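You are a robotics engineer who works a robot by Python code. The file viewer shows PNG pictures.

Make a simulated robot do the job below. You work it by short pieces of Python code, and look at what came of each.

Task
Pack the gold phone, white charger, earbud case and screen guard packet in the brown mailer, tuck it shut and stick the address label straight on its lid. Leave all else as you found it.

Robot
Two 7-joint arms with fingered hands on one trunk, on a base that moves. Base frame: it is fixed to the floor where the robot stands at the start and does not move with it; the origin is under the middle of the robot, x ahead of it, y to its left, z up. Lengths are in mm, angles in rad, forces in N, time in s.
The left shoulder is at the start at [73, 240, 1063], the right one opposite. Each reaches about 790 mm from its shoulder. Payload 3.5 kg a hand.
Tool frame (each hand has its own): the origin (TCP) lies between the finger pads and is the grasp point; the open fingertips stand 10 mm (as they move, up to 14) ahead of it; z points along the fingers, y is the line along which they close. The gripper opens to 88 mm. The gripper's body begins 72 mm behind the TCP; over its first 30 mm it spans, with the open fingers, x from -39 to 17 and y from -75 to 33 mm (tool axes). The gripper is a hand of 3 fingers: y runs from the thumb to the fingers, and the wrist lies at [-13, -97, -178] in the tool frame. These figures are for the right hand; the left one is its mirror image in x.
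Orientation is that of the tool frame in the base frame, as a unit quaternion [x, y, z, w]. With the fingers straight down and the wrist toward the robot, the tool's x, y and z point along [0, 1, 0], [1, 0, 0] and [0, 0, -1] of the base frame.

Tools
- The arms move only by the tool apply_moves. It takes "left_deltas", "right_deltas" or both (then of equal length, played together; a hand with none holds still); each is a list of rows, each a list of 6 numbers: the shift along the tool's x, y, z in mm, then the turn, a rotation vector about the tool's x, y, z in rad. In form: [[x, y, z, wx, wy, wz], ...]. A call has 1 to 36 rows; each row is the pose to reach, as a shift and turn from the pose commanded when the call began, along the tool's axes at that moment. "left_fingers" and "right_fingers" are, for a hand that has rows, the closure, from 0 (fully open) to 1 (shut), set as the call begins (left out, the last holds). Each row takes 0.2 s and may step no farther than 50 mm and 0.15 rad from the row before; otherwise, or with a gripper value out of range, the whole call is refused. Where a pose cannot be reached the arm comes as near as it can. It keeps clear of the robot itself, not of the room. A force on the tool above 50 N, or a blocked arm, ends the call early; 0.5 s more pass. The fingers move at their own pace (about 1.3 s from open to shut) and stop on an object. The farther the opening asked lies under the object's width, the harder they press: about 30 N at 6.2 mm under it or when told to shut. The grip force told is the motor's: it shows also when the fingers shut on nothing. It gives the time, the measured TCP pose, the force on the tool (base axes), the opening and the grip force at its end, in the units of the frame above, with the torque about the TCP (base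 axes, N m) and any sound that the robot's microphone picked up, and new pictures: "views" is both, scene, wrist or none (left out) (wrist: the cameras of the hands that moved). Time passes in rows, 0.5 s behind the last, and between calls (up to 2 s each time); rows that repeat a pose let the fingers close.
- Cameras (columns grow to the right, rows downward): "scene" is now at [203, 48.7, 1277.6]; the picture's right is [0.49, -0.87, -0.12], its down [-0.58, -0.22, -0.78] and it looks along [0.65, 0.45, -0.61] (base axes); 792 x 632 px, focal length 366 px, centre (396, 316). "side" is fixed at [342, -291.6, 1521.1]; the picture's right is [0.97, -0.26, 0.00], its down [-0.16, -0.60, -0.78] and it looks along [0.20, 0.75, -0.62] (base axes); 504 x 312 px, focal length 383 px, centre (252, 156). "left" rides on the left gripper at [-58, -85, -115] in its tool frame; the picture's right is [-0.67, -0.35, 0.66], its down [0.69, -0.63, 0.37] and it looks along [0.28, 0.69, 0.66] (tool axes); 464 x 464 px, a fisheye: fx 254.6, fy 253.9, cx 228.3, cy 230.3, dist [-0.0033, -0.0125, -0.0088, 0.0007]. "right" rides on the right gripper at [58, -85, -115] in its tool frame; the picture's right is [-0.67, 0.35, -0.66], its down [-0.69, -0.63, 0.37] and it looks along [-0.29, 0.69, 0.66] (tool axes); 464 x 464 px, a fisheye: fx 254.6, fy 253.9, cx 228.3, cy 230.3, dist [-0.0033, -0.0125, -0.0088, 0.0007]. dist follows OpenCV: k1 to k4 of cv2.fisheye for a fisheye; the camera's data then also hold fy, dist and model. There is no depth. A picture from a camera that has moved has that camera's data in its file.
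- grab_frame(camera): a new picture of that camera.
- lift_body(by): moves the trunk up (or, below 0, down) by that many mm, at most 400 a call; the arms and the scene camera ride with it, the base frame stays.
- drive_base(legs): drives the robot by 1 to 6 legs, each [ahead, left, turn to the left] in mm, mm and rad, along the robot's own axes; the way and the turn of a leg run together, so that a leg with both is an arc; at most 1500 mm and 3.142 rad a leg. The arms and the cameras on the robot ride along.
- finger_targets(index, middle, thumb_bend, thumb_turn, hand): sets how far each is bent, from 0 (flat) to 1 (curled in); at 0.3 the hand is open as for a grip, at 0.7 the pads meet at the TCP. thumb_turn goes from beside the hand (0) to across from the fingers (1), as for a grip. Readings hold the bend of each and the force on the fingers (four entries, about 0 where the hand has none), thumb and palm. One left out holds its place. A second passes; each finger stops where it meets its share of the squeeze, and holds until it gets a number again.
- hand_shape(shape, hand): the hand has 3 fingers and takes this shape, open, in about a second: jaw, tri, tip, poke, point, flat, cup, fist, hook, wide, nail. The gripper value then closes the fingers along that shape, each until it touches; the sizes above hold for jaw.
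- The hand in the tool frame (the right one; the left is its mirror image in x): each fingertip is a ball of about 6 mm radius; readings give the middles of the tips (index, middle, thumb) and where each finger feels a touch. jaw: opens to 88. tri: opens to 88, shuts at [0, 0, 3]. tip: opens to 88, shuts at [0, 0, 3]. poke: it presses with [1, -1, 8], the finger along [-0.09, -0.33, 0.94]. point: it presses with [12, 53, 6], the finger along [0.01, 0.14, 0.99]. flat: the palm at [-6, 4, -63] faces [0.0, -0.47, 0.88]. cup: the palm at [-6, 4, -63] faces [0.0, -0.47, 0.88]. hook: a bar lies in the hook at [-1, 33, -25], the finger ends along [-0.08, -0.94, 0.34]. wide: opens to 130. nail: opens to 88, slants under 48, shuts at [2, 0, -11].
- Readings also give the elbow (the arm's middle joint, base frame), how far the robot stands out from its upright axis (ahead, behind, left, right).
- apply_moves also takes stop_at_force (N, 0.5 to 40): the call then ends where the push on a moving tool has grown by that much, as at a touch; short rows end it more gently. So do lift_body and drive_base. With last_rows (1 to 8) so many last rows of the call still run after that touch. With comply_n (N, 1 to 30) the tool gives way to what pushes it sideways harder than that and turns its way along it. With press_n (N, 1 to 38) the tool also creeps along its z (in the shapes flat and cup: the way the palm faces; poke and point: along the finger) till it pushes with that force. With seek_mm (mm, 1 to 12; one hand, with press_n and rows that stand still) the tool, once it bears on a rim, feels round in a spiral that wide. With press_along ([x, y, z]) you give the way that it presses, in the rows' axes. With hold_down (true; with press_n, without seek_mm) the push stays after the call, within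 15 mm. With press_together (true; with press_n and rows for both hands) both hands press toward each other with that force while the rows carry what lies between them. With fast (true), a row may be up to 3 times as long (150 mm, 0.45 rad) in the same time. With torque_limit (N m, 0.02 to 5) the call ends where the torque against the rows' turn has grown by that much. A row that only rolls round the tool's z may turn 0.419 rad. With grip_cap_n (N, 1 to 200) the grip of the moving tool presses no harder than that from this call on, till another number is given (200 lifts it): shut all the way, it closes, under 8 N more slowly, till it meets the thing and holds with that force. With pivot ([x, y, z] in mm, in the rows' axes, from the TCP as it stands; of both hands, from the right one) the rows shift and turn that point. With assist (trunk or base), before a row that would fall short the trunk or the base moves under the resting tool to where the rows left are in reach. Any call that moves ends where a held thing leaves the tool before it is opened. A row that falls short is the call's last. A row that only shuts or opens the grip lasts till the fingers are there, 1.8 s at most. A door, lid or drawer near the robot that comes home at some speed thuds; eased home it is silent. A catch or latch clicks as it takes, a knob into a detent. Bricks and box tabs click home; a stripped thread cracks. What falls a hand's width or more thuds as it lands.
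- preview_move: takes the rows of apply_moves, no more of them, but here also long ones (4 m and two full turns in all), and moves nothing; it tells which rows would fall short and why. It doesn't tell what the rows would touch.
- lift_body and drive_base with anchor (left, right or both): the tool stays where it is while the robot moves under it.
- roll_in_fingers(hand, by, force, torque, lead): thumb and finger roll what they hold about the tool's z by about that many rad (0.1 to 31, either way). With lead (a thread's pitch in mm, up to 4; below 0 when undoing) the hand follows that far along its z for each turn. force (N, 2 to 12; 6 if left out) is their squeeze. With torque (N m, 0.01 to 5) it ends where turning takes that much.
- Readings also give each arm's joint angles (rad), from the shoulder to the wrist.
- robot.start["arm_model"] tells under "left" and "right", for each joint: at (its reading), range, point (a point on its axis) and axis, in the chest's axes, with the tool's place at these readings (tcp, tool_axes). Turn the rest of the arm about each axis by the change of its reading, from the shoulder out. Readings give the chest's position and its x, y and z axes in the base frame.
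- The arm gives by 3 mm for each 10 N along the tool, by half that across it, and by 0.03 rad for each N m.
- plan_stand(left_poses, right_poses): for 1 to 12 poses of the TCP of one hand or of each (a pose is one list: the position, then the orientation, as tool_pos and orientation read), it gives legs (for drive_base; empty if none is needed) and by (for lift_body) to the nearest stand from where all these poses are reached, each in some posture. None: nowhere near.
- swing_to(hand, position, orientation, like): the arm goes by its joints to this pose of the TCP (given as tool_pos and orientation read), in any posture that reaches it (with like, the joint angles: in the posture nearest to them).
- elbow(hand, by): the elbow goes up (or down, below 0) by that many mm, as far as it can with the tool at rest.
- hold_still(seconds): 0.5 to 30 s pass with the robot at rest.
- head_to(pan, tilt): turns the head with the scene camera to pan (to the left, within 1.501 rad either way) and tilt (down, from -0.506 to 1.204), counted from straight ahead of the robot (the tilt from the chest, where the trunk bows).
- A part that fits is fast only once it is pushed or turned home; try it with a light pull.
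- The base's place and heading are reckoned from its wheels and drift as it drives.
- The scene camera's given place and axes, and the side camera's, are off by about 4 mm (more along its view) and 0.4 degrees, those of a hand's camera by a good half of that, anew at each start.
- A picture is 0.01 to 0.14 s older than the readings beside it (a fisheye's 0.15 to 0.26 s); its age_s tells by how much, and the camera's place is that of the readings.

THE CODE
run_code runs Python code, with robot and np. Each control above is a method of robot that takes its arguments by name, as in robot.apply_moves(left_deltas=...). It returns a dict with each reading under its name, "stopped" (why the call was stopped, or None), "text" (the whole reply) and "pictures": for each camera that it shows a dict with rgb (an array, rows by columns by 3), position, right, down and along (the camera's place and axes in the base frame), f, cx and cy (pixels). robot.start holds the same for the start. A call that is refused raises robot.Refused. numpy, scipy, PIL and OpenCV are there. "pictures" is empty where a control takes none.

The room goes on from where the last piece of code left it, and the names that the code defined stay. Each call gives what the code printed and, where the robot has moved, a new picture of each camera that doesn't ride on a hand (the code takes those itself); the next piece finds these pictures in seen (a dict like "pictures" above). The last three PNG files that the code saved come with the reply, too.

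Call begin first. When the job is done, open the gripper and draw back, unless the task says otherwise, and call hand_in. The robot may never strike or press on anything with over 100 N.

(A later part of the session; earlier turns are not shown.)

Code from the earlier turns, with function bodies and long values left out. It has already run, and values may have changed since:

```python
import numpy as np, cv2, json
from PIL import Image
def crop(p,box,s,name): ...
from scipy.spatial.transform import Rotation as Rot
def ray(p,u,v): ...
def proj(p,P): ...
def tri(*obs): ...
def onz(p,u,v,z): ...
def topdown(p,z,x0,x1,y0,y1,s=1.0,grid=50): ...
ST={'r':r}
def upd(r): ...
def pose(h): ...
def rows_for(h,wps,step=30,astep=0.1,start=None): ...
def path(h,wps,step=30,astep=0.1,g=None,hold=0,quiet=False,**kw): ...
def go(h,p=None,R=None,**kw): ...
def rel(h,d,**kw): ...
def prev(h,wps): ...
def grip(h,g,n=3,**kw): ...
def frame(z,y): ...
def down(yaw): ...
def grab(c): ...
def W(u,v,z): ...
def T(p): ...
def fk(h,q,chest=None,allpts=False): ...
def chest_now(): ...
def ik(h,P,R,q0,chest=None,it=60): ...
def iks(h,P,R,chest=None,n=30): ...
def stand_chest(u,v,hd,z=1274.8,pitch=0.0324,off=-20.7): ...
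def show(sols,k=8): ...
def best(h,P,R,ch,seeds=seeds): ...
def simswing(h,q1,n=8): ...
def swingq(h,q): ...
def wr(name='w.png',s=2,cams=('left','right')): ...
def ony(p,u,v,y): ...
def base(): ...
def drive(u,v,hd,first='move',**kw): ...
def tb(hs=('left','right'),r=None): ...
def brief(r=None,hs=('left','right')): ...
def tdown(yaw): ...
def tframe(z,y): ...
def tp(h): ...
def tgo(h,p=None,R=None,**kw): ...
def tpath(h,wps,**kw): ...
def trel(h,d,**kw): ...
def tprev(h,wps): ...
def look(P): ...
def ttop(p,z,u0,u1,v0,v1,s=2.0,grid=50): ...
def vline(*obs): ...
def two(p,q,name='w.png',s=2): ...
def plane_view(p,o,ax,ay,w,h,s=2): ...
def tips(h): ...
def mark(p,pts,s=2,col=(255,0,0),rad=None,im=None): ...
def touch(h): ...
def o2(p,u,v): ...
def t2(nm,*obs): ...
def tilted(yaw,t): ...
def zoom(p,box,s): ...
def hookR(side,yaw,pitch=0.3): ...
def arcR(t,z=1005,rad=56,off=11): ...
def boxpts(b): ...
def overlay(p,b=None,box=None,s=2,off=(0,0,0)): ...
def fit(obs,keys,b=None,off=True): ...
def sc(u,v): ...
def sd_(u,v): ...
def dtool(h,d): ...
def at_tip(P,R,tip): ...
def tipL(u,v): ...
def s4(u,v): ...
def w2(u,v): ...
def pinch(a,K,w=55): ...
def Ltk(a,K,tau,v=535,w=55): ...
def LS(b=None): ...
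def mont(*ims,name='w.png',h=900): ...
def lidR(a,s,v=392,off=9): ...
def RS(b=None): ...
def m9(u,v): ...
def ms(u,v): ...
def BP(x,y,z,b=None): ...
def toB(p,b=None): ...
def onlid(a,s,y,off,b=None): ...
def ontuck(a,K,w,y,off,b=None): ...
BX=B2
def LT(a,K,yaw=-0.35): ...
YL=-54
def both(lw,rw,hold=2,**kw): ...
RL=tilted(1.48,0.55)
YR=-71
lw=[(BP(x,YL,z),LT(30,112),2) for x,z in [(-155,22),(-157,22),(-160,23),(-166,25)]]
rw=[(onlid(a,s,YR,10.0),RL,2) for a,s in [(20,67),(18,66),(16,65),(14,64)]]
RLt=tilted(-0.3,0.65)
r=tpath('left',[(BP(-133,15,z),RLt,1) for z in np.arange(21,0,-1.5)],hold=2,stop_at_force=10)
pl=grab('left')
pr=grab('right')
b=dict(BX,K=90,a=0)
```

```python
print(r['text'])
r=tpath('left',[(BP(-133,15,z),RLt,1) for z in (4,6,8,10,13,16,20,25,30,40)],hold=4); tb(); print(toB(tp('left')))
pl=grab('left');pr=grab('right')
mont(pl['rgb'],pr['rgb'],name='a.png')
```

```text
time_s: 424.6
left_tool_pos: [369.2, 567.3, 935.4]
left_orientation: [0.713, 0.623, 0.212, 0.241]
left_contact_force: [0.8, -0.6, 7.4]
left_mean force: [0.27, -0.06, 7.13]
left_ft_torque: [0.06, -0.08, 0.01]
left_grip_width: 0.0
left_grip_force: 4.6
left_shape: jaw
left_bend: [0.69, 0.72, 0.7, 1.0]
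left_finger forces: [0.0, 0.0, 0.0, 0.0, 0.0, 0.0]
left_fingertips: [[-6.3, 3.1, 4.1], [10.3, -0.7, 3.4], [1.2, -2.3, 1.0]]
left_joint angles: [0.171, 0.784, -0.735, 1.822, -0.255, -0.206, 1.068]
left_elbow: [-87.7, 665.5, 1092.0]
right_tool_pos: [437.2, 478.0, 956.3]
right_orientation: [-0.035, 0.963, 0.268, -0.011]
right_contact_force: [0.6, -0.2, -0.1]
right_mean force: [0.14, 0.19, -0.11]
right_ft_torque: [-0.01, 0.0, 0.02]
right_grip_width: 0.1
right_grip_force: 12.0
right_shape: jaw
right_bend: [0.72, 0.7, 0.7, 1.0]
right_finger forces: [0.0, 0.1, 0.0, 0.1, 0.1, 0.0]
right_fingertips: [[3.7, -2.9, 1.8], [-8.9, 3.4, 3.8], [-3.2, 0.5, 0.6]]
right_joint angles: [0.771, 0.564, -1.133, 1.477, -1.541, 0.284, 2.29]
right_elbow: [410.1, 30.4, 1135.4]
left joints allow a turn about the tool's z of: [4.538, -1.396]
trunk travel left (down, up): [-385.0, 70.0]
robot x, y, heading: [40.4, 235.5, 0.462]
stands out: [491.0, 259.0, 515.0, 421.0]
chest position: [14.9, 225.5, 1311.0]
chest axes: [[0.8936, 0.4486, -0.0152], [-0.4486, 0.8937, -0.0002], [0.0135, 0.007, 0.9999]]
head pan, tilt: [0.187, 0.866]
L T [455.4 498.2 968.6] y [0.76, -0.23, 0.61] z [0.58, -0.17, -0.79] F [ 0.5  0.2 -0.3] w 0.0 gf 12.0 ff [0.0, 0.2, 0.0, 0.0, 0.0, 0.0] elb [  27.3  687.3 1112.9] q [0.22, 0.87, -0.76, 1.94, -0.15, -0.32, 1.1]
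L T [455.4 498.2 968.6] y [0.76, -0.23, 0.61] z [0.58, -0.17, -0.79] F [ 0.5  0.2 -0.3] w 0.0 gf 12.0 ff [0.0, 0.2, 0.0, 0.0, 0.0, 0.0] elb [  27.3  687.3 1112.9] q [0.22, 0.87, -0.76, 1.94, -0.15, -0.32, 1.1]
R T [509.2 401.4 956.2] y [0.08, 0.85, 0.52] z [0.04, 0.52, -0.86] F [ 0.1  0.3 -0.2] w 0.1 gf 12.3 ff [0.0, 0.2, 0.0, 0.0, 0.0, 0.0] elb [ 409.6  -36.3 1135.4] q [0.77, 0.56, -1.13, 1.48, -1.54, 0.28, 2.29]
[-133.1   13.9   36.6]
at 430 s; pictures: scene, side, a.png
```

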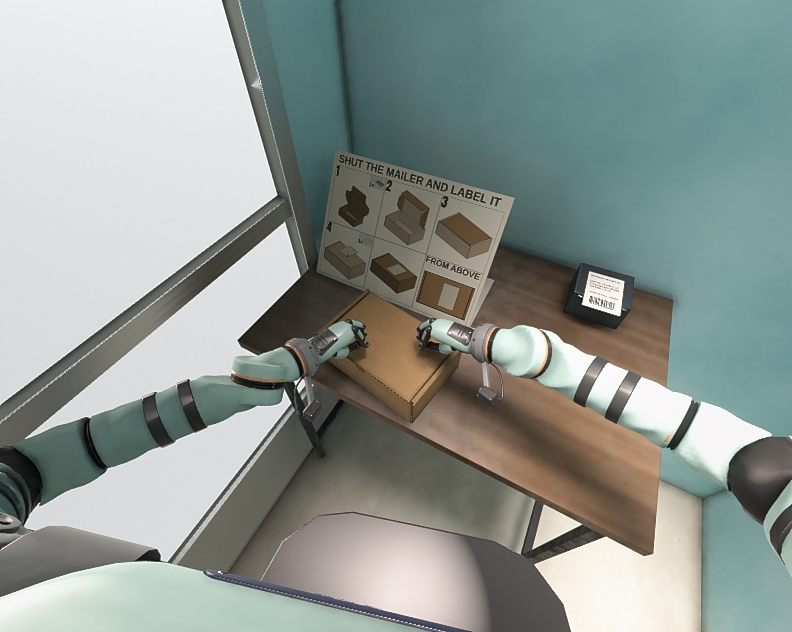

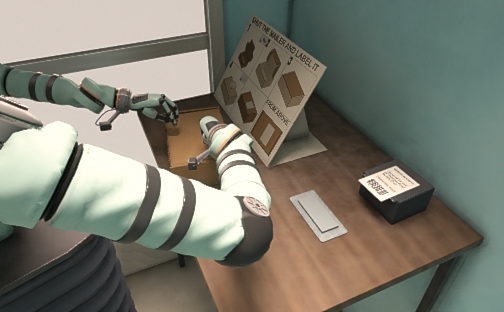

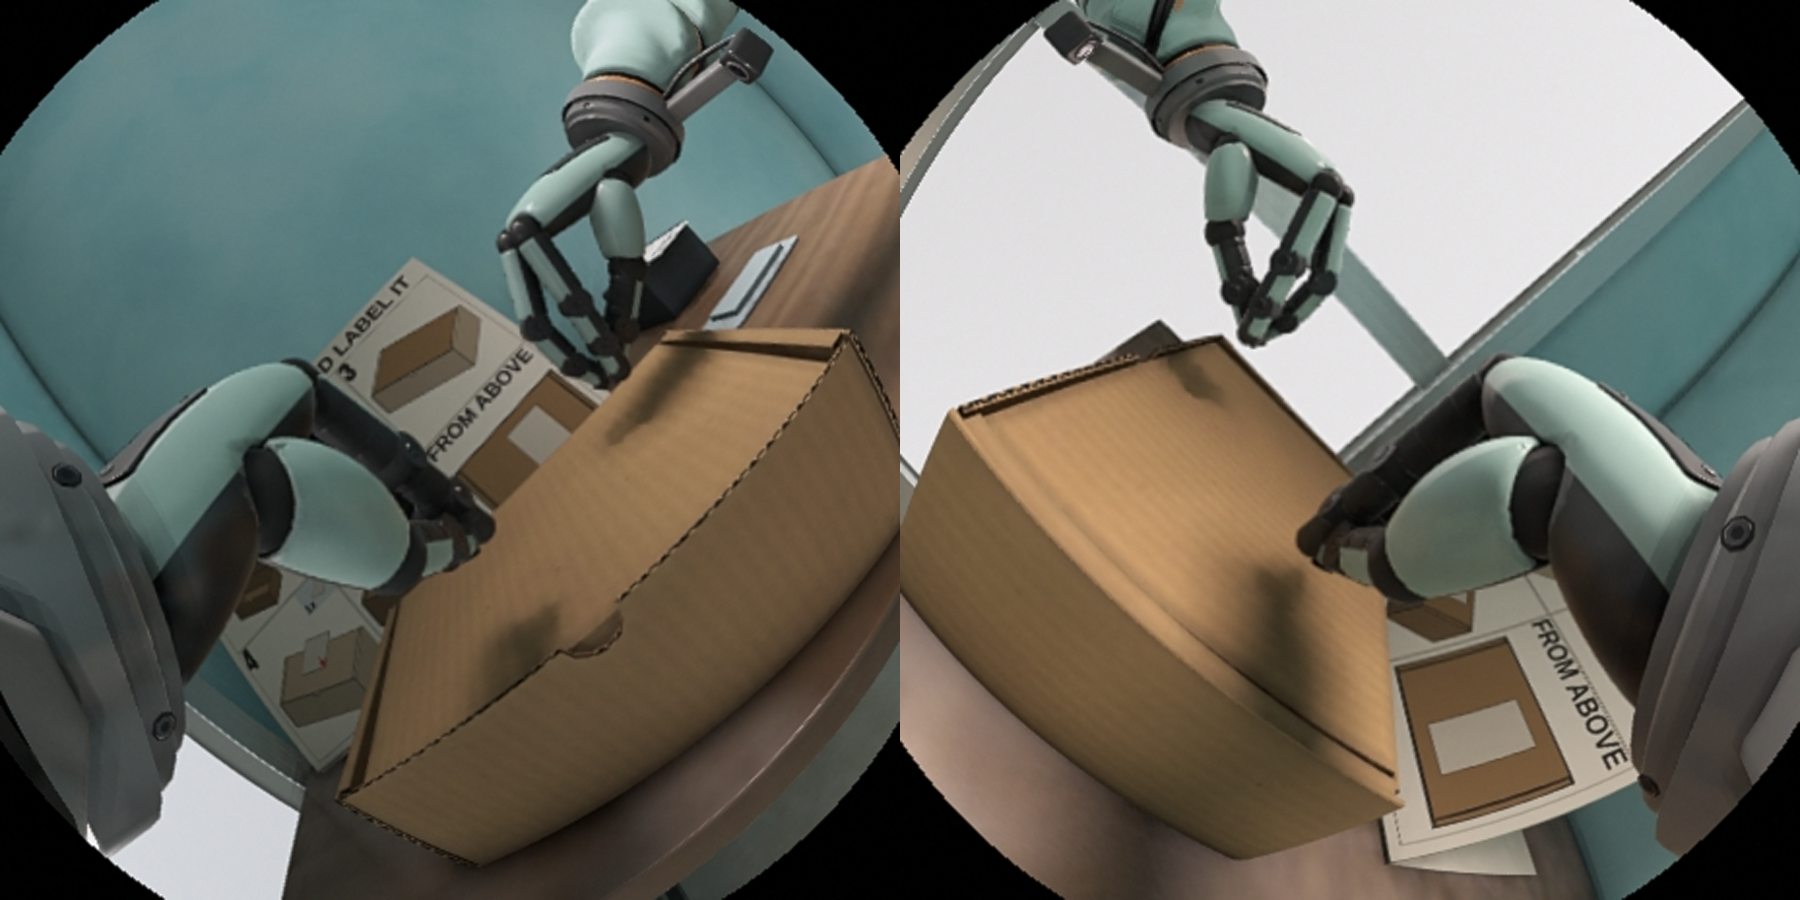

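```python
r=tgo('right',(520,370,1040),RL,step=25)
RP=tilted(-0.3,1.05)
wps=[(BP(-190,-40,45),tilted(-0.3,0.9)),(BP(-200,-80,5),RP),(BP(-180,-82,-22),RP)]
print(tprev('left',wps)['text'][:100])
r=tpath('left',wps,step=20)
p0=tp('left')
r=tpath('left',[((p0[0]+44,p0[1]-4,p0[2]),RP)],step=4,hold=2,stop_at_force=8); tb()
pl=grab('left');pr=grab('right')
BX=dict(BX,a=-2,K=88)
mont(overlay(pl),overlay(pr),name='a.png')
```

```text
R T [ 519.5  370.8 1040.6] y [0.08, 0.85, 0.53] z [0.05, 0.53, -0.85] F [-0.5  0.1  0.1] w 0.1 gf 12.3 ff [0.0, 0.0, 0.0, 0.0, 0.0, 0.0] elb [ 434.   -78.6 1189.1] q [0.88, 0.78, -1.13, 1.72, -1.73, 0.32, 2.65]
every row is in reach
left fingertips at the last pose, as now bent (base frame): [[320.0, 466.0, 909.0], [324.0, 479.0, 911.0], [320.0, 473.0, 912.0]]
every row is in reach
left fingertips at the last pose, as now bent (base frame): [[320.0, 466.0, 90
L T [392.2 411.7 911.5] y [0.48, -0.15, 0.87] z [0.83, -0.26, -0.5] F [ 0.2 -0.7  0.2] w 0.0 gf 11.7 ff [0.0, 0.1, 0.0, 0.0, 0.0, 0.0] elb [ -68.2  481.1 1019.9] q [-0.3, 0.19, -0.37, 1.66, -0.75, 0.57, 0.51]
L T [435.5 409.2 911.5] y [0.48, -0.15, 0.87] z [0.83, -0.26, -0.5] F [-2.  -0.1 -0.3] w 0.0 gf 11.7 ff [0.0, 0.1, 0.0, 0.0, 0.0, 0.0] elb [ -22.9  485.  1014.1] q [-0.18, 0.15, -0.37, 1.56, -0.74, 0.53, 0.52]
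L T [435.5 409.2 911.5] y [0.48, -0.15, 0.87] z [0.83, -0.26, -0.5] F [-2.  -0.1 -0.3] w 0.0 gf 11.7 ff [0.0, 0.1, 0.0, 0.0, 0.0, 0.0] elb [ -22.9  485.  1014.1] q [-0.18, 0.15, -0.37, 1.56, -0.74, 0.53, 0.52]
R T [ 521.2  369.4 1040. ] y [0.08, 0.85, 0.53] z [0.05, 0.53, -0.85] F [ 0.  -0.4  1.7] w 0.1 gf 12.5 ff [0.0, 0.0, 0.0, 0.0, 0.1, 0.0] elb [ 433.7  -77.  1186.2] q [0.88, 0.77, -1.12, 1.72, -1.72, 0.32, 2.64]
at 439 s; pictures: scene, side, a.png
```

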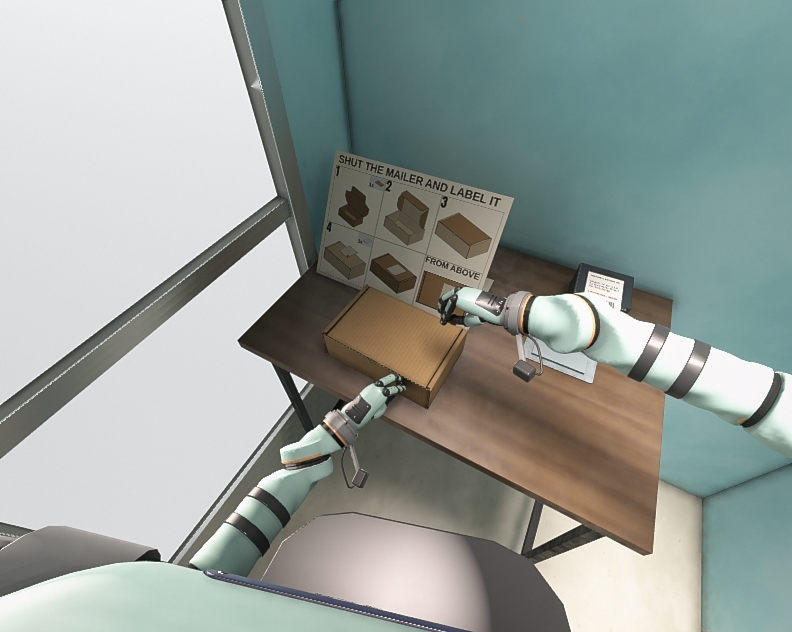

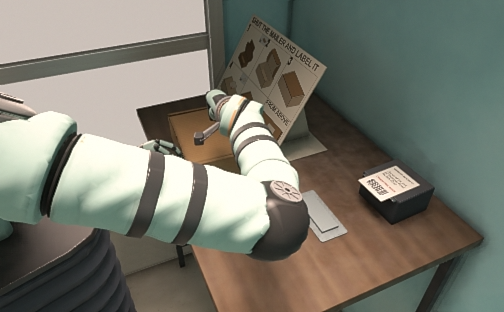

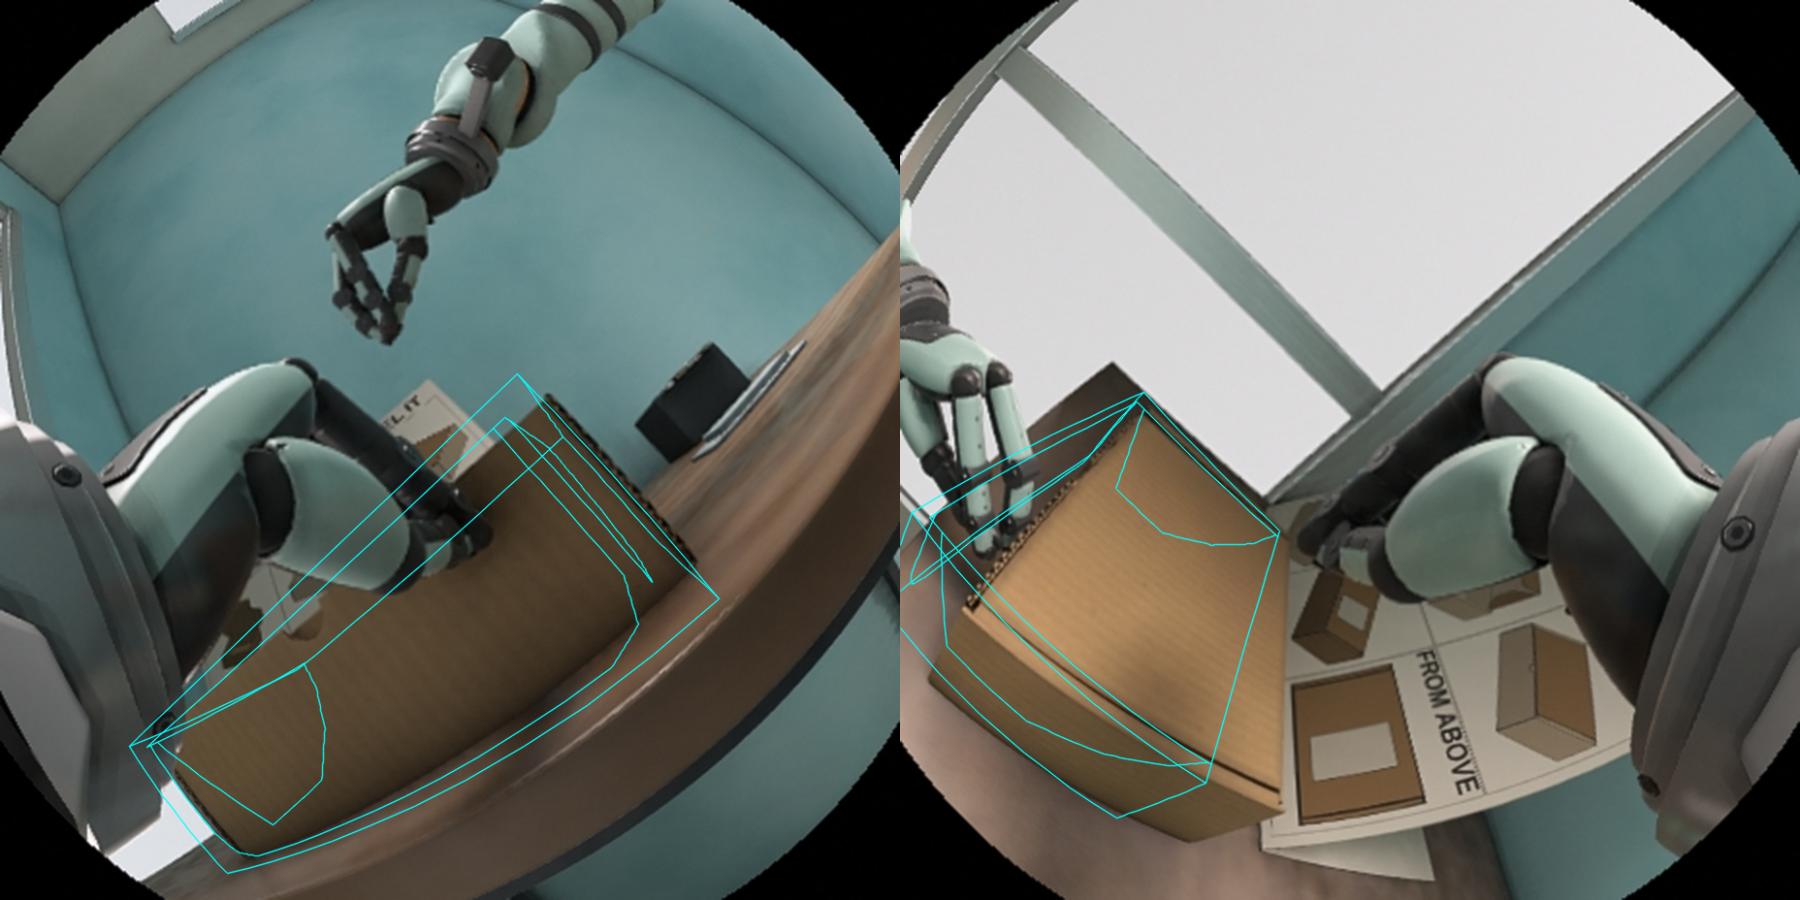

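```python
obs=[(pl,'FR',*m9(551,393)),(pl,'FRb',*m9(697,562)),(pl,'FLb',*m9(243,853)),
     (pr,'BR',*m9(1281,806)),(pr,'BRb',*m9(1188,842)),(pr,'FR',*m9(964,606)),(pr,'FRb',*m9(929,681)),(pr,'FL',*m9(1143,403))]
BX=fit(obs,['u','v','yaw'])
print({k:np.round(boxpts(BX)[k],1) for k in ('FL','FR','BL','BR')}, toB(tp('left')))
```

```text
{'u': 612.115, 'v': 466.889, 'yaw': -0.056} rms 1.38 offs [ 1.7  2.1  0.5 -1.7 -2.1  0.5]
{'FL': array([462.7, 598. , 932. ]), 'FR': array([449. , 353.3, 932. ]), 'BL': array([619. , 589.2, 932. ]), 'BR': array([605.3, 344.6, 932. ])} [-173.1  -67.5  -20.5]
at 439 s; pictures: none, as the robot has not moved
```

```python
r=tpath('left',[(BP(-185,-70,-21),RP),(BP(-185,-103,-21),RP)],step=15)
r=tpath('left',[(BP(-173+8,-103,-21),RP)],step=3,hold=2,stop_at_force=8)
r=tpath('left',[(BP(-195,-95,-15),RP),(BP(-205,-20,80),tilted(-0.3,0.8))],step=20)
pl=grab('left');pr=grab('right')
mont(overlay(pl),overlay(pr),name='a.png')
```

```text
L T [423.1 372.8 911.4] y [0.47, -0.14, 0.87] z [0.83, -0.26, -0.49] F [ 0.4  0.  -0.1] w 0.0 gf 12.1 ff [0.0, 0.0, 0.0, 0.0, 0.0, 0.0] elb [ -38.2  456.8 1014.1] q [-0.24, 0.09, -0.41, 1.59, -0.75, 0.52, 0.46]
L T [441.8 373.7 911.4] y [0.48, -0.15, 0.87] z [0.83, -0.25, -0.5] F [-1.6  0.2 -0.6] w 0.0 gf 11.6 ff [0.0, 0.0, 0.0, 0.0, 0.0, 0.1] elb [ -21.   459.7 1012.4] q [-0.19, 0.07, -0.4, 1.55, -0.75, 0.5, 0.47]
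L T [ 404.8  459.4 1009.8] y [0.66, -0.21, 0.72] z [0.69, -0.21, -0.69] F [ 0.5 -0.2  0. ] w 0.0 gf 12.5 ff [0.0, 0.0, 0.1, 0.1, 0.0, 0.1] elb [ -34.7  656.5 1084.9] q [-0.04, 0.79, -0.62, 2.17, -0.37, -0.29, 1.1]
at 447 s; pictures: scene, side, a.png
```

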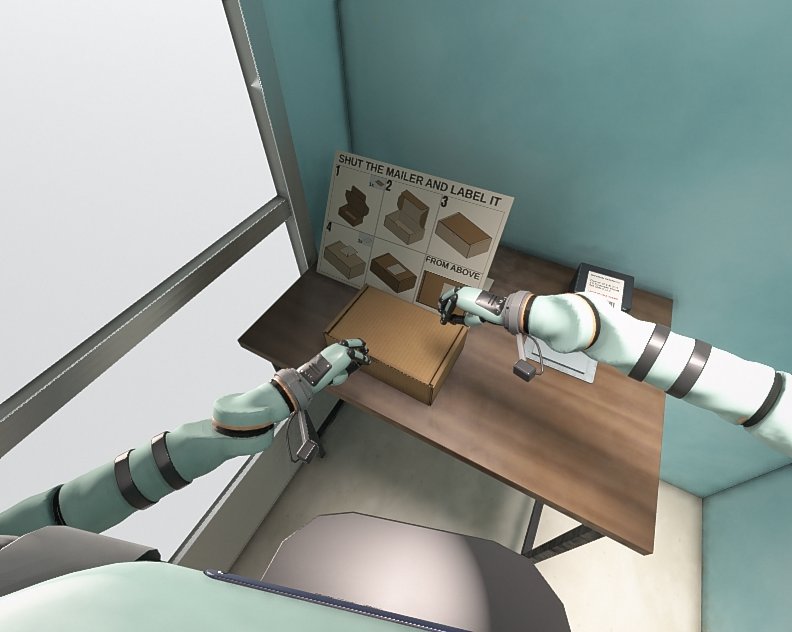

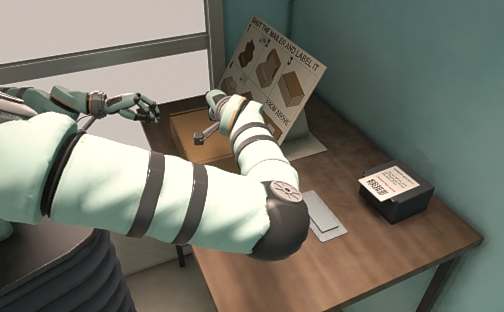

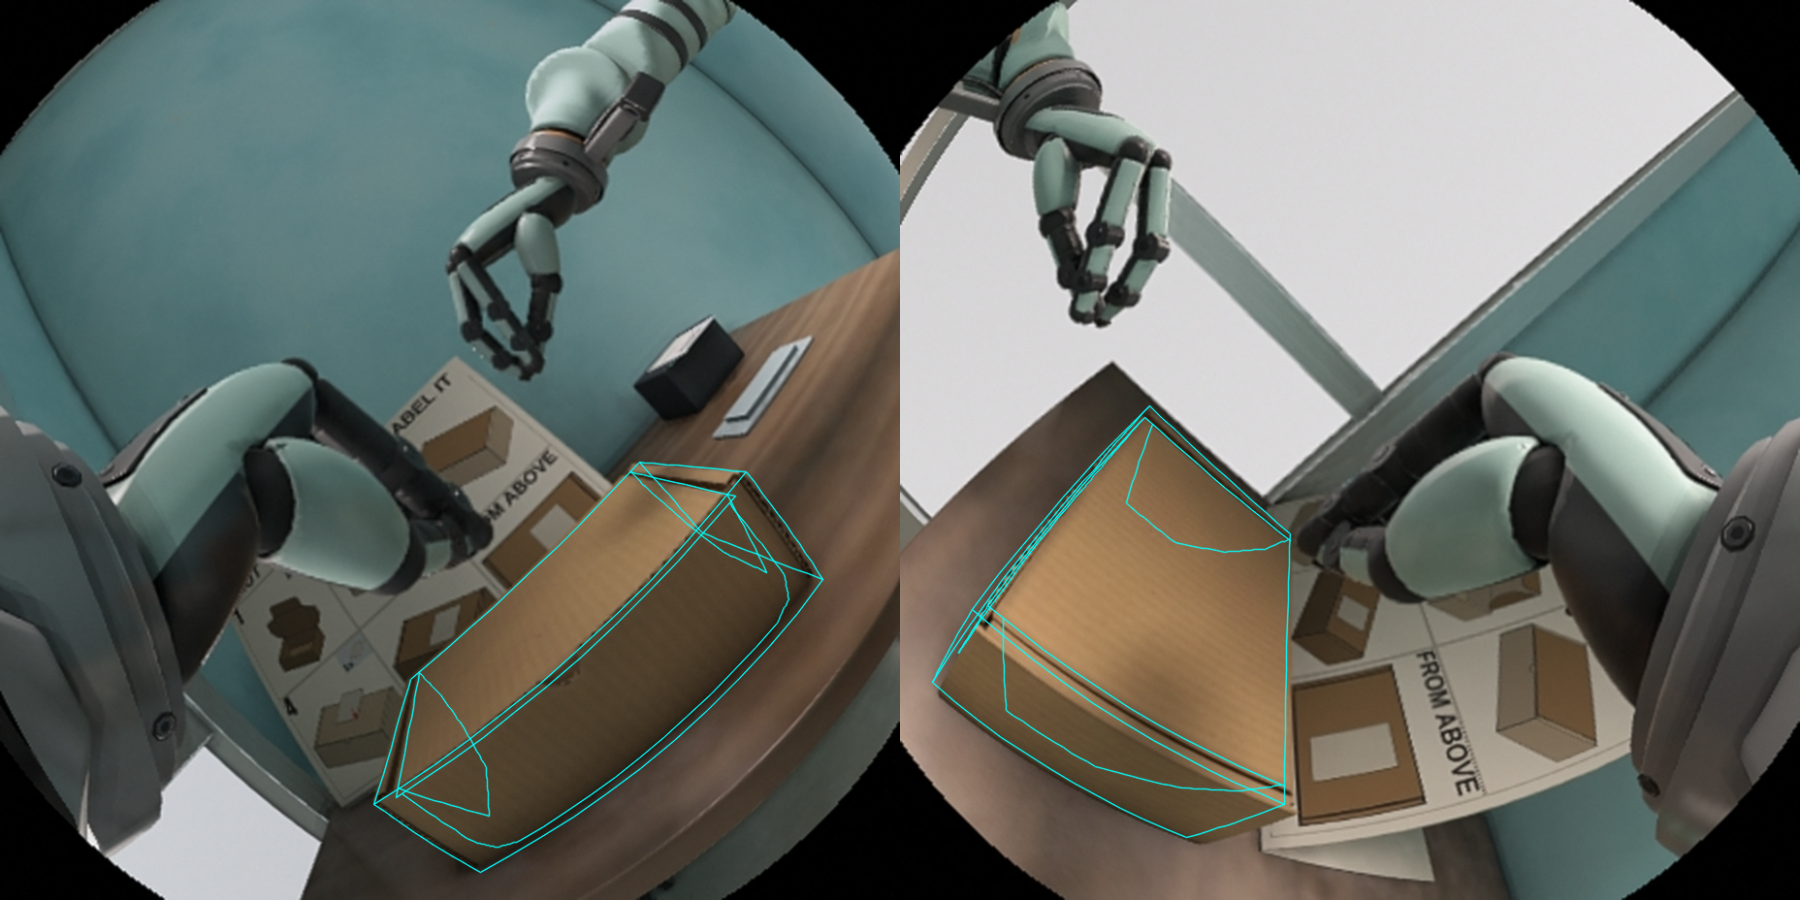

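```python
qL=np.array(ST['r']['left_joint angles']); print(qL, chest_now()[0], base())
def tryik(h,P,R,ch,q0):
    q,pts=ik(h,W(*P),R,q0,ch)
    if q is None: return None
    return np.round(q,2).tolist(),'elb',T(pts[3]),'wr',T(pts[5])
for st in [(150,0,0,1310),(150,0,0,1240),(150,0,0,1180),(150,-40,-0.1,1200),(150,30,-0.2,1200),(150,-80,0,1200)]:
    ch=stand_chest(*st,pitch=0.015,off=-27)
    for yaw in (0.0,-0.15):
        print(st,yaw,tryik('left',(800,115,922),tilted(yaw,1.1),ch,qL))
ch=stand_chest(78,226,0.3,1310,pitch=0.015,off=-27)
for t in (1.1,0.9,0.7):
    print(t,tryik('left',(490,447,955),tilted(-0.1,t),ch,qL))
```

```text
[-0.   0.8 -0.6  2.2 -0.4 -0.3  1.1] [  14.7  225.7 1310.4] [ 78.  225.9   0.3]
(150, 0, 0, 1310) 0.0 None
(150, 0, 0, 1310) -0.15 None
(150, 0, 0, 1240) 0.0 ([0.51, -0.07, -0.1, 0.94, -2.32, -0.49, 2.58], 'elb', array([328.8, 199.6, 988.4]), 'wr', array([597.5, 127.7, 916.4]))
(150, 0, 0, 1240) -0.15 ([0.56, -0.29, 0.5, 0.96, -1.11, 0.51, 0.41], 'elb', array([326.8, 150.4, 999.5]), 'wr', array([601.8, 157.9, 916.4]))
(150, 0, 0, 1180) 0.0 ([0.48, -0.07, -0.1, 1.21, -1.85, -0.32, 1.99], 'elb', array([320. , 201.5, 922.9]), 'wr', array([597.6, 127.7, 916.3]))
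(150, 0, 0, 1180) -0.15 ([0.48, -0.21, 0.22, 1.22, -1.18, 0.21, 0.84], 'elb', array([314.8, 168.2, 926.8]), 'wr', array([601.8, 157.9, 916.4]))
(150, -40, -0.1, 1200) 0.0 ([0.48, -0.34, 0.59, 1.31, -1.35, 0.33, 0.71], 'elb', array([315.4,  84.4, 949. ]), 'wr', array([597.6, 127.8, 916.4]))
(150, -40, -0.1, 1200) -0.15 ([0.37, -0.05, 0.21, 1.31, -1.01, 0.2, 0.82], 'elb', array([314.7, 165.6, 927.4]), 'wr', array([601.7, 157.8, 916.5]))
(150, 30, -0.2, 1200) 0.0 ([0.34, 0.0, -0.06, 1.34, -1.71, -0.43, 1.92], 'elb', array([328.5, 228.3, 923.6]), 'wr', array([597.5, 127.7, 916.3]))
(150, 30, -0.2, 1200) -0.15 ([0.38, -0.26, 0.4, 1.37, -1.27, 0.25, 0.81], 'elb', array([315. , 163.5, 933.4]), 'wr', array([601.8, 157.9, 916.4]))
(150, -80, 0, 1200) 0.0 ([0.5, -0.25, 0.47, 1.21, -1.22, 0.31, 0.71], 'elb', array([315.3,  84.6, 948. ]), 'wr', array([597.6, 127.8, 916.4]))
(150, -80, 0, 1200) -0.15 ([0.44, 0.01, 0.15, 1.19, -0.91, 0.25, 0.78], 'elb', array([315.2, 154.5, 937.8]), 'wr', array([601.7, 157.8, 916.4]))
1.1 ([-0.12, -0.09, -0.13, 1.58, -1.04, 0.48, 0.7], 'elb', array([  14.2,  425.8, 1009.8]), 'wr', array([289.9, 479.9, 949.3]))
0.9 ([-0.04, 0.24, -0.44, 1.73, -0.75, -0.08, 0.99], 'elb', array([   9.1,  518.3, 1014.5]), 'wr', array([292.7, 479.6, 989.7]))
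0.7 ([0.16, 0.51, -0.7, 1.85, -0.36, -0.54, 1.15], 'elb', array([  44.1,  600.9, 1045.4]), 'wr', array([ 303.6,  478.5, 1028.6]))
at 447 s; pictures: none, as the robot has not moved
```

```python
wps=[((490,250,1080),tilted(1.2,0.55)),((460,120,1080),tilted(0.85,0.6))]
print(tprev('right',wps)['text'][:60])
r=tpath('right',wps,step=30)
r=tgo('left',(400,440,1070),tilted(0.1,0.8),step=25); tb()
b=base()
def torobot(p):
    b=base(); return Rot.from_rotvec([0,0,-b[2]]).apply(np.asarray(p,float)-np.array([b[0],b[1],0]))
print(torobot(T(ST['r']['right_elbow'])),torobot(T(ST['r']['left_elbow'])),ST['r']['stands out'])
```

```text
every row is in reach
right fingertips at the last pose, as now bent (base frame): [[431.0, 194.0, 1078.0], [444.0, 193.0, 1080.0], [437.0, 191.0, 1080.0]]
every row is in reach
right fingertips at the last pose, as 
R T [ 459.1  117.6 1080.8] y [0.54, 0.63, 0.56] z [0.37, 0.42, -0.83] F [ 0.8 -0.4  0.4] w 0.1 gf 12.2 ff [0.0, 0.1, 0.1, 0.0, 0.1, 0.0] elb [ 129.  -173.9 1065.3] q [-0.35, 0.56, 0.07, 2.5, -2.5, 0.95, 2.65]
L T [ 398.5  441.4 1070.7] y [0.69, 0.07, 0.72] z [0.71, 0.07, -0.7] F [-0.5 -0.5 -0.4] w 0.0 gf 11.5 ff [0.0, 0.0, 0.0, 0.1, 0.0, 0.0] elb [ -32.4  561.9 1033.3] q [-0.11, 0.45, -0.66, 2.41, -0.36, -0.97, 1.08]
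L T [ 398.5  441.4 1070.7] y [0.69, 0.07, 0.72] z [0.71, 0.07, -0.7] F [-0.5 -0.5 -0.4] w 0.0 gf 11.5 ff [0.0, 0.0, 0.0, 0.1, 0.0, 0.0] elb [ -32.4  561.9 1033.3] q [-0.11, 0.45, -0.66, 2.41, -0.36, -0.97, 1.08]
R T [ 458.3  118.6 1080.1] y [0.54, 0.63, 0.56] z [0.37, 0.42, -0.83] F [ 0.  -0.4  0.8] w 0.1 gf 12.1 ff [0.0, 0.1, 0.0, 0.1, 0.0, 0.0] elb [ 129.  -173.9 1065.3] q [-0.35, 0.56, 0.07, 2.5, -2.5, 0.95, 2.65]
[ -69.2 -397.  1065.3] [  -6.3  353.7 1033.3] [391.0, 259.0, 428.0, 472.0]
at 453 s; pictures: scene, side
```

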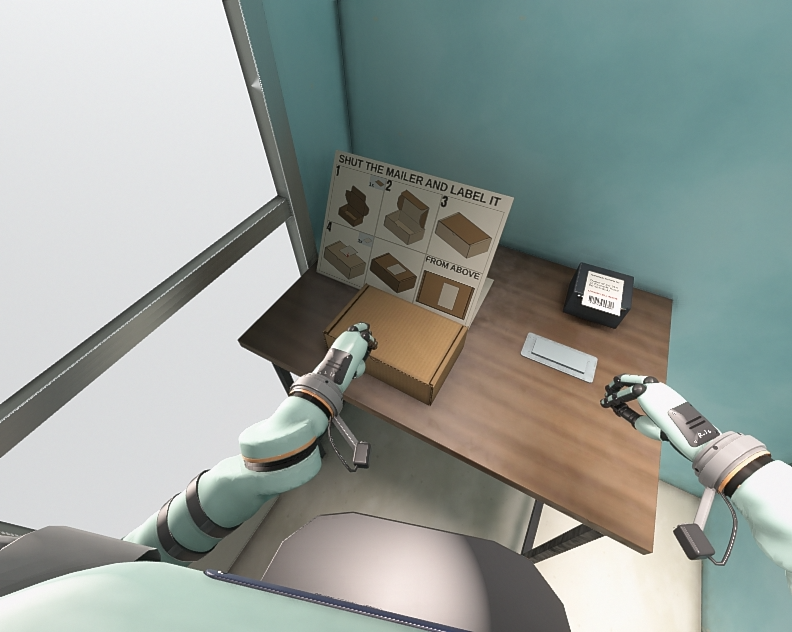

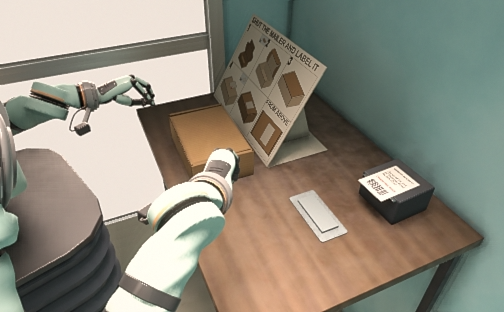

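```python
r=drive(100,-35,0.0)
r=drive(145,-35,0.0)
r=upd(robot.lift_body(by=-70)); tb(); print(r['chest position'])
ps=look((800,115,922))
Image.fromarray(zoom(ps,(300,220,500,400),5)).save('a.png')
```

```text
base [99.73, -37.63, -0.0] dt 5.2 [391.0, 263.0, 428.0, 471.0]
L T [ 472.7   69.6 1069.9] y [0.68, -0.14, 0.72] z [0.7, -0.15, -0.7] F [-0.2 -0.1 -0.7] w 0.0 gf 11.8 ff [0.0, 0.0, 0.0, 0.1, 0.1, 0.1] elb [  95.8  318.  1030.8] q [-0.11, 0.45, -0.66, 2.4, -0.36, -0.97, 1.08]
R T [ 436.  -255.6 1080.4] y [0.7, 0.43, 0.56] z [0.48, 0.29, -0.83] F [ 0.4 -0.2  1.1] w 0.1 gf 12.9 ff [0.1, 0.0, 0.0, 0.1, 0.0, 0.1] elb [  33.8 -437.  1066.2] q [-0.35, 0.56, 0.07, 2.5, -2.5, 0.95, 2.65]
base [144.09, -35.88, -0.0] dt 1.6 [395.0, 261.0, 429.0, 470.0]
L T [ 521.3   73.9 1068.1] y [0.69, -0.13, 0.72] z [0.7, -0.15, -0.7] F [ 0.6 -0.5  0.2] w 0.0 gf 12.1 ff [0.0, 0.1, 0.0, 0.0, 0.1, 0.0] elb [ 140.8  317.8 1032.7] q [-0.11, 0.45, -0.66, 2.4, -0.36, -0.97, 1.08]
R T [ 485.  -251.6 1078.4] y [0.7, 0.43, 0.56] z [0.48, 0.29, -0.83] F [ 0.1 -0.3  0.3] w 0.1 gf 11.9 ff [0.1, 0.0, 0.0, 0.0, 0.1, 0.0] elb [  78.9 -433.7 1066.8] q [-0.35, 0.56, 0.07, 2.5, -2.5, 0.95, 2.65]
L T [ 518.4   74.2 1000.4] y [0.68, -0.14, 0.72] z [0.7, -0.15, -0.7] F [-0.7  0.4 -0.3] w 0.0 gf 11.9 ff [0.0, 0.0, 0.0, 0.1, 0.0, 0.0] elb [ 83.3 227.6 949.6] q [-0.31, 0.12, -0.49, 2.43, -0.16, -0.74, 0.47]
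R T [ 482.5 -251.8 1001.7] y [0.71, 0.44, 0.55] z [0.47, 0.3, -0.83] F [-0.2  0.6 -0.1] w 0.1 gf 12.0 ff [0.0, 0.1, 0.0, 0.0, 0.1, 0.0] elb [  86.7 -476.6 1031. ] q [-0.36, 0.74, 0.01, 2.51, -2.52, 0.76, 2.88]
[136.1, -15.0, 1239.6]
at 462 s; pictures: scene, side, a.png
```

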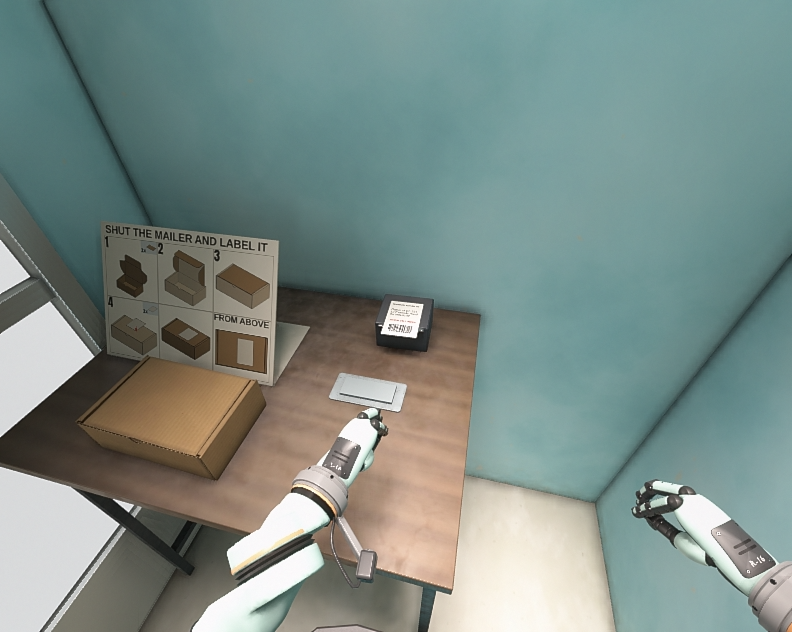

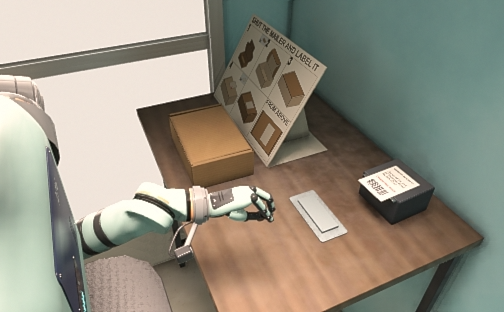

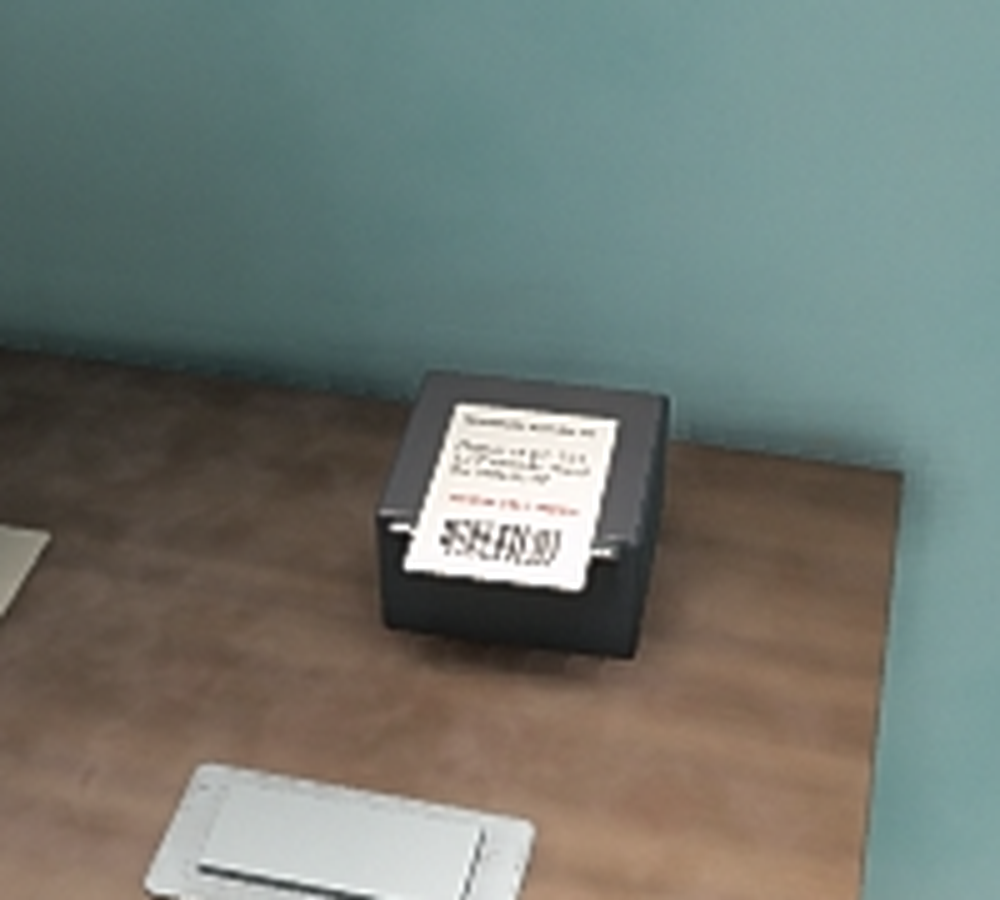

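```python
r=tgo('left',(740,170,1020),tilted(-0.05,0.8),step=25,g=0.55)
robot.hold_still(seconds=0.5); pA=grab('left')
r=tgo('left',(745,130,935),tilted(-0.05,1.08),step=15)
r=upd(robot.hold_still(seconds=0.5)); pB=grab('left'); tb(('left',)); touch('left')
Image.fromarray(np.hstack([zoom(pA,(0,0,464,464),2),zoom(pB,(0,0,464,464),2)])).save('a.png')
```

```text
L T [ 738.1  170.9 1020.5] y [0.7, -0.03, 0.72] z [0.72, -0.04, -0.7] F [ 1.  -0.3 -0.7] w 36.0 gf 0.0 ff [0.1, 0.0, 0.1, 0.0, 0.1, 0.0] elb [293.5 277.9 969.3] q [0.35, 0.29, -0.16, 1.84, 0.07, -0.78, 0.65]
L T [748.  130.1 935. ] y [0.47, -0.02, 0.88] z [0.88, -0.04, -0.47] F [-0.1 -0.2 -0.2] w 36.0 gf 0.1 ff [0.0, 0.0, 0.1, 0.1, 0.0, 0.0] elb [279.6 263.  960.5] q [0.32, 0.25, -0.39, 1.44, -1.51, -0.48, 2.05]
L T [747.9 130.3 934.9] y [0.47, -0.02, 0.88] z [0.88, -0.04, -0.47] F [ 0.  -0.6 -0.4] w 36.0 gf 0.2 ff [0.0, 0.0, 0.1, 0.1, 0.0, 0.0] elb [279.6 263.  960.5] q [0.32, 0.25, -0.39, 1.44, -1.51, -0.48, 2.05]
   tips [[-5.6, 24.9, 4.2], [9.4, 25.8, 3.8], [0.1, -25.7, 4.5]] touch None mean [-0.02, -0.2, 0.28] tq [0.01, -0.02, 0.01]
at 471 s; pictures: scene, side, a.png
```

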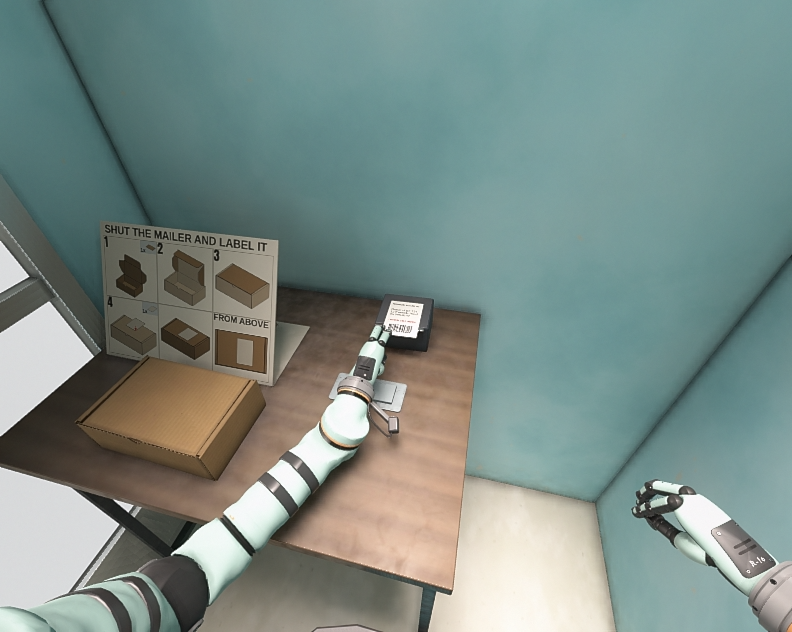

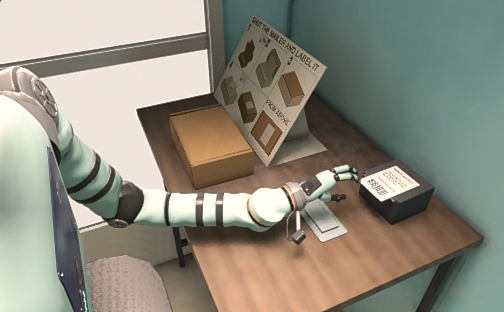

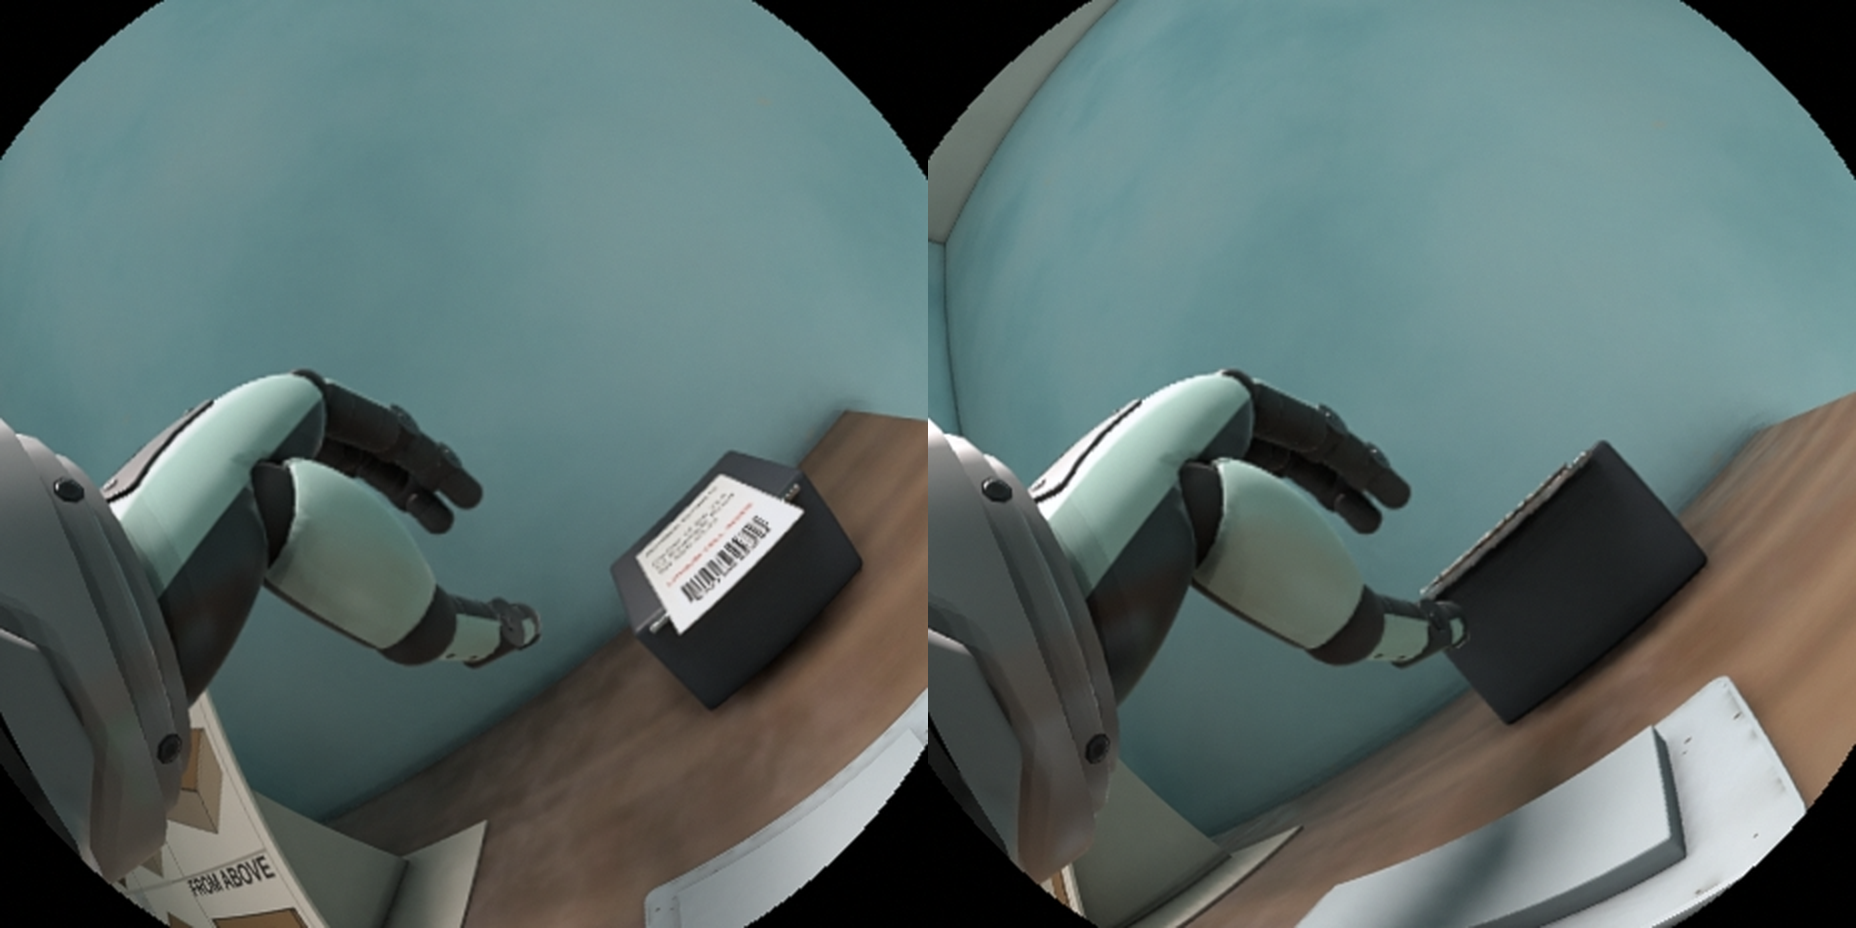

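```python
a=zoom(pA,(295,210,445,360),6); b=zoom(pB,(230,205,400,375),900/170)
g=lambda im:(255*(im/255.)**0.6).astype(np.uint8)
mont(g(a),g(b),name='a.png'); print(T(pA['position']),T(pB['position']))
```

```text
[ 594.5  118.8 1039. ] [602.9  77.4 913.7]
at 471 s; pictures: a.png
```

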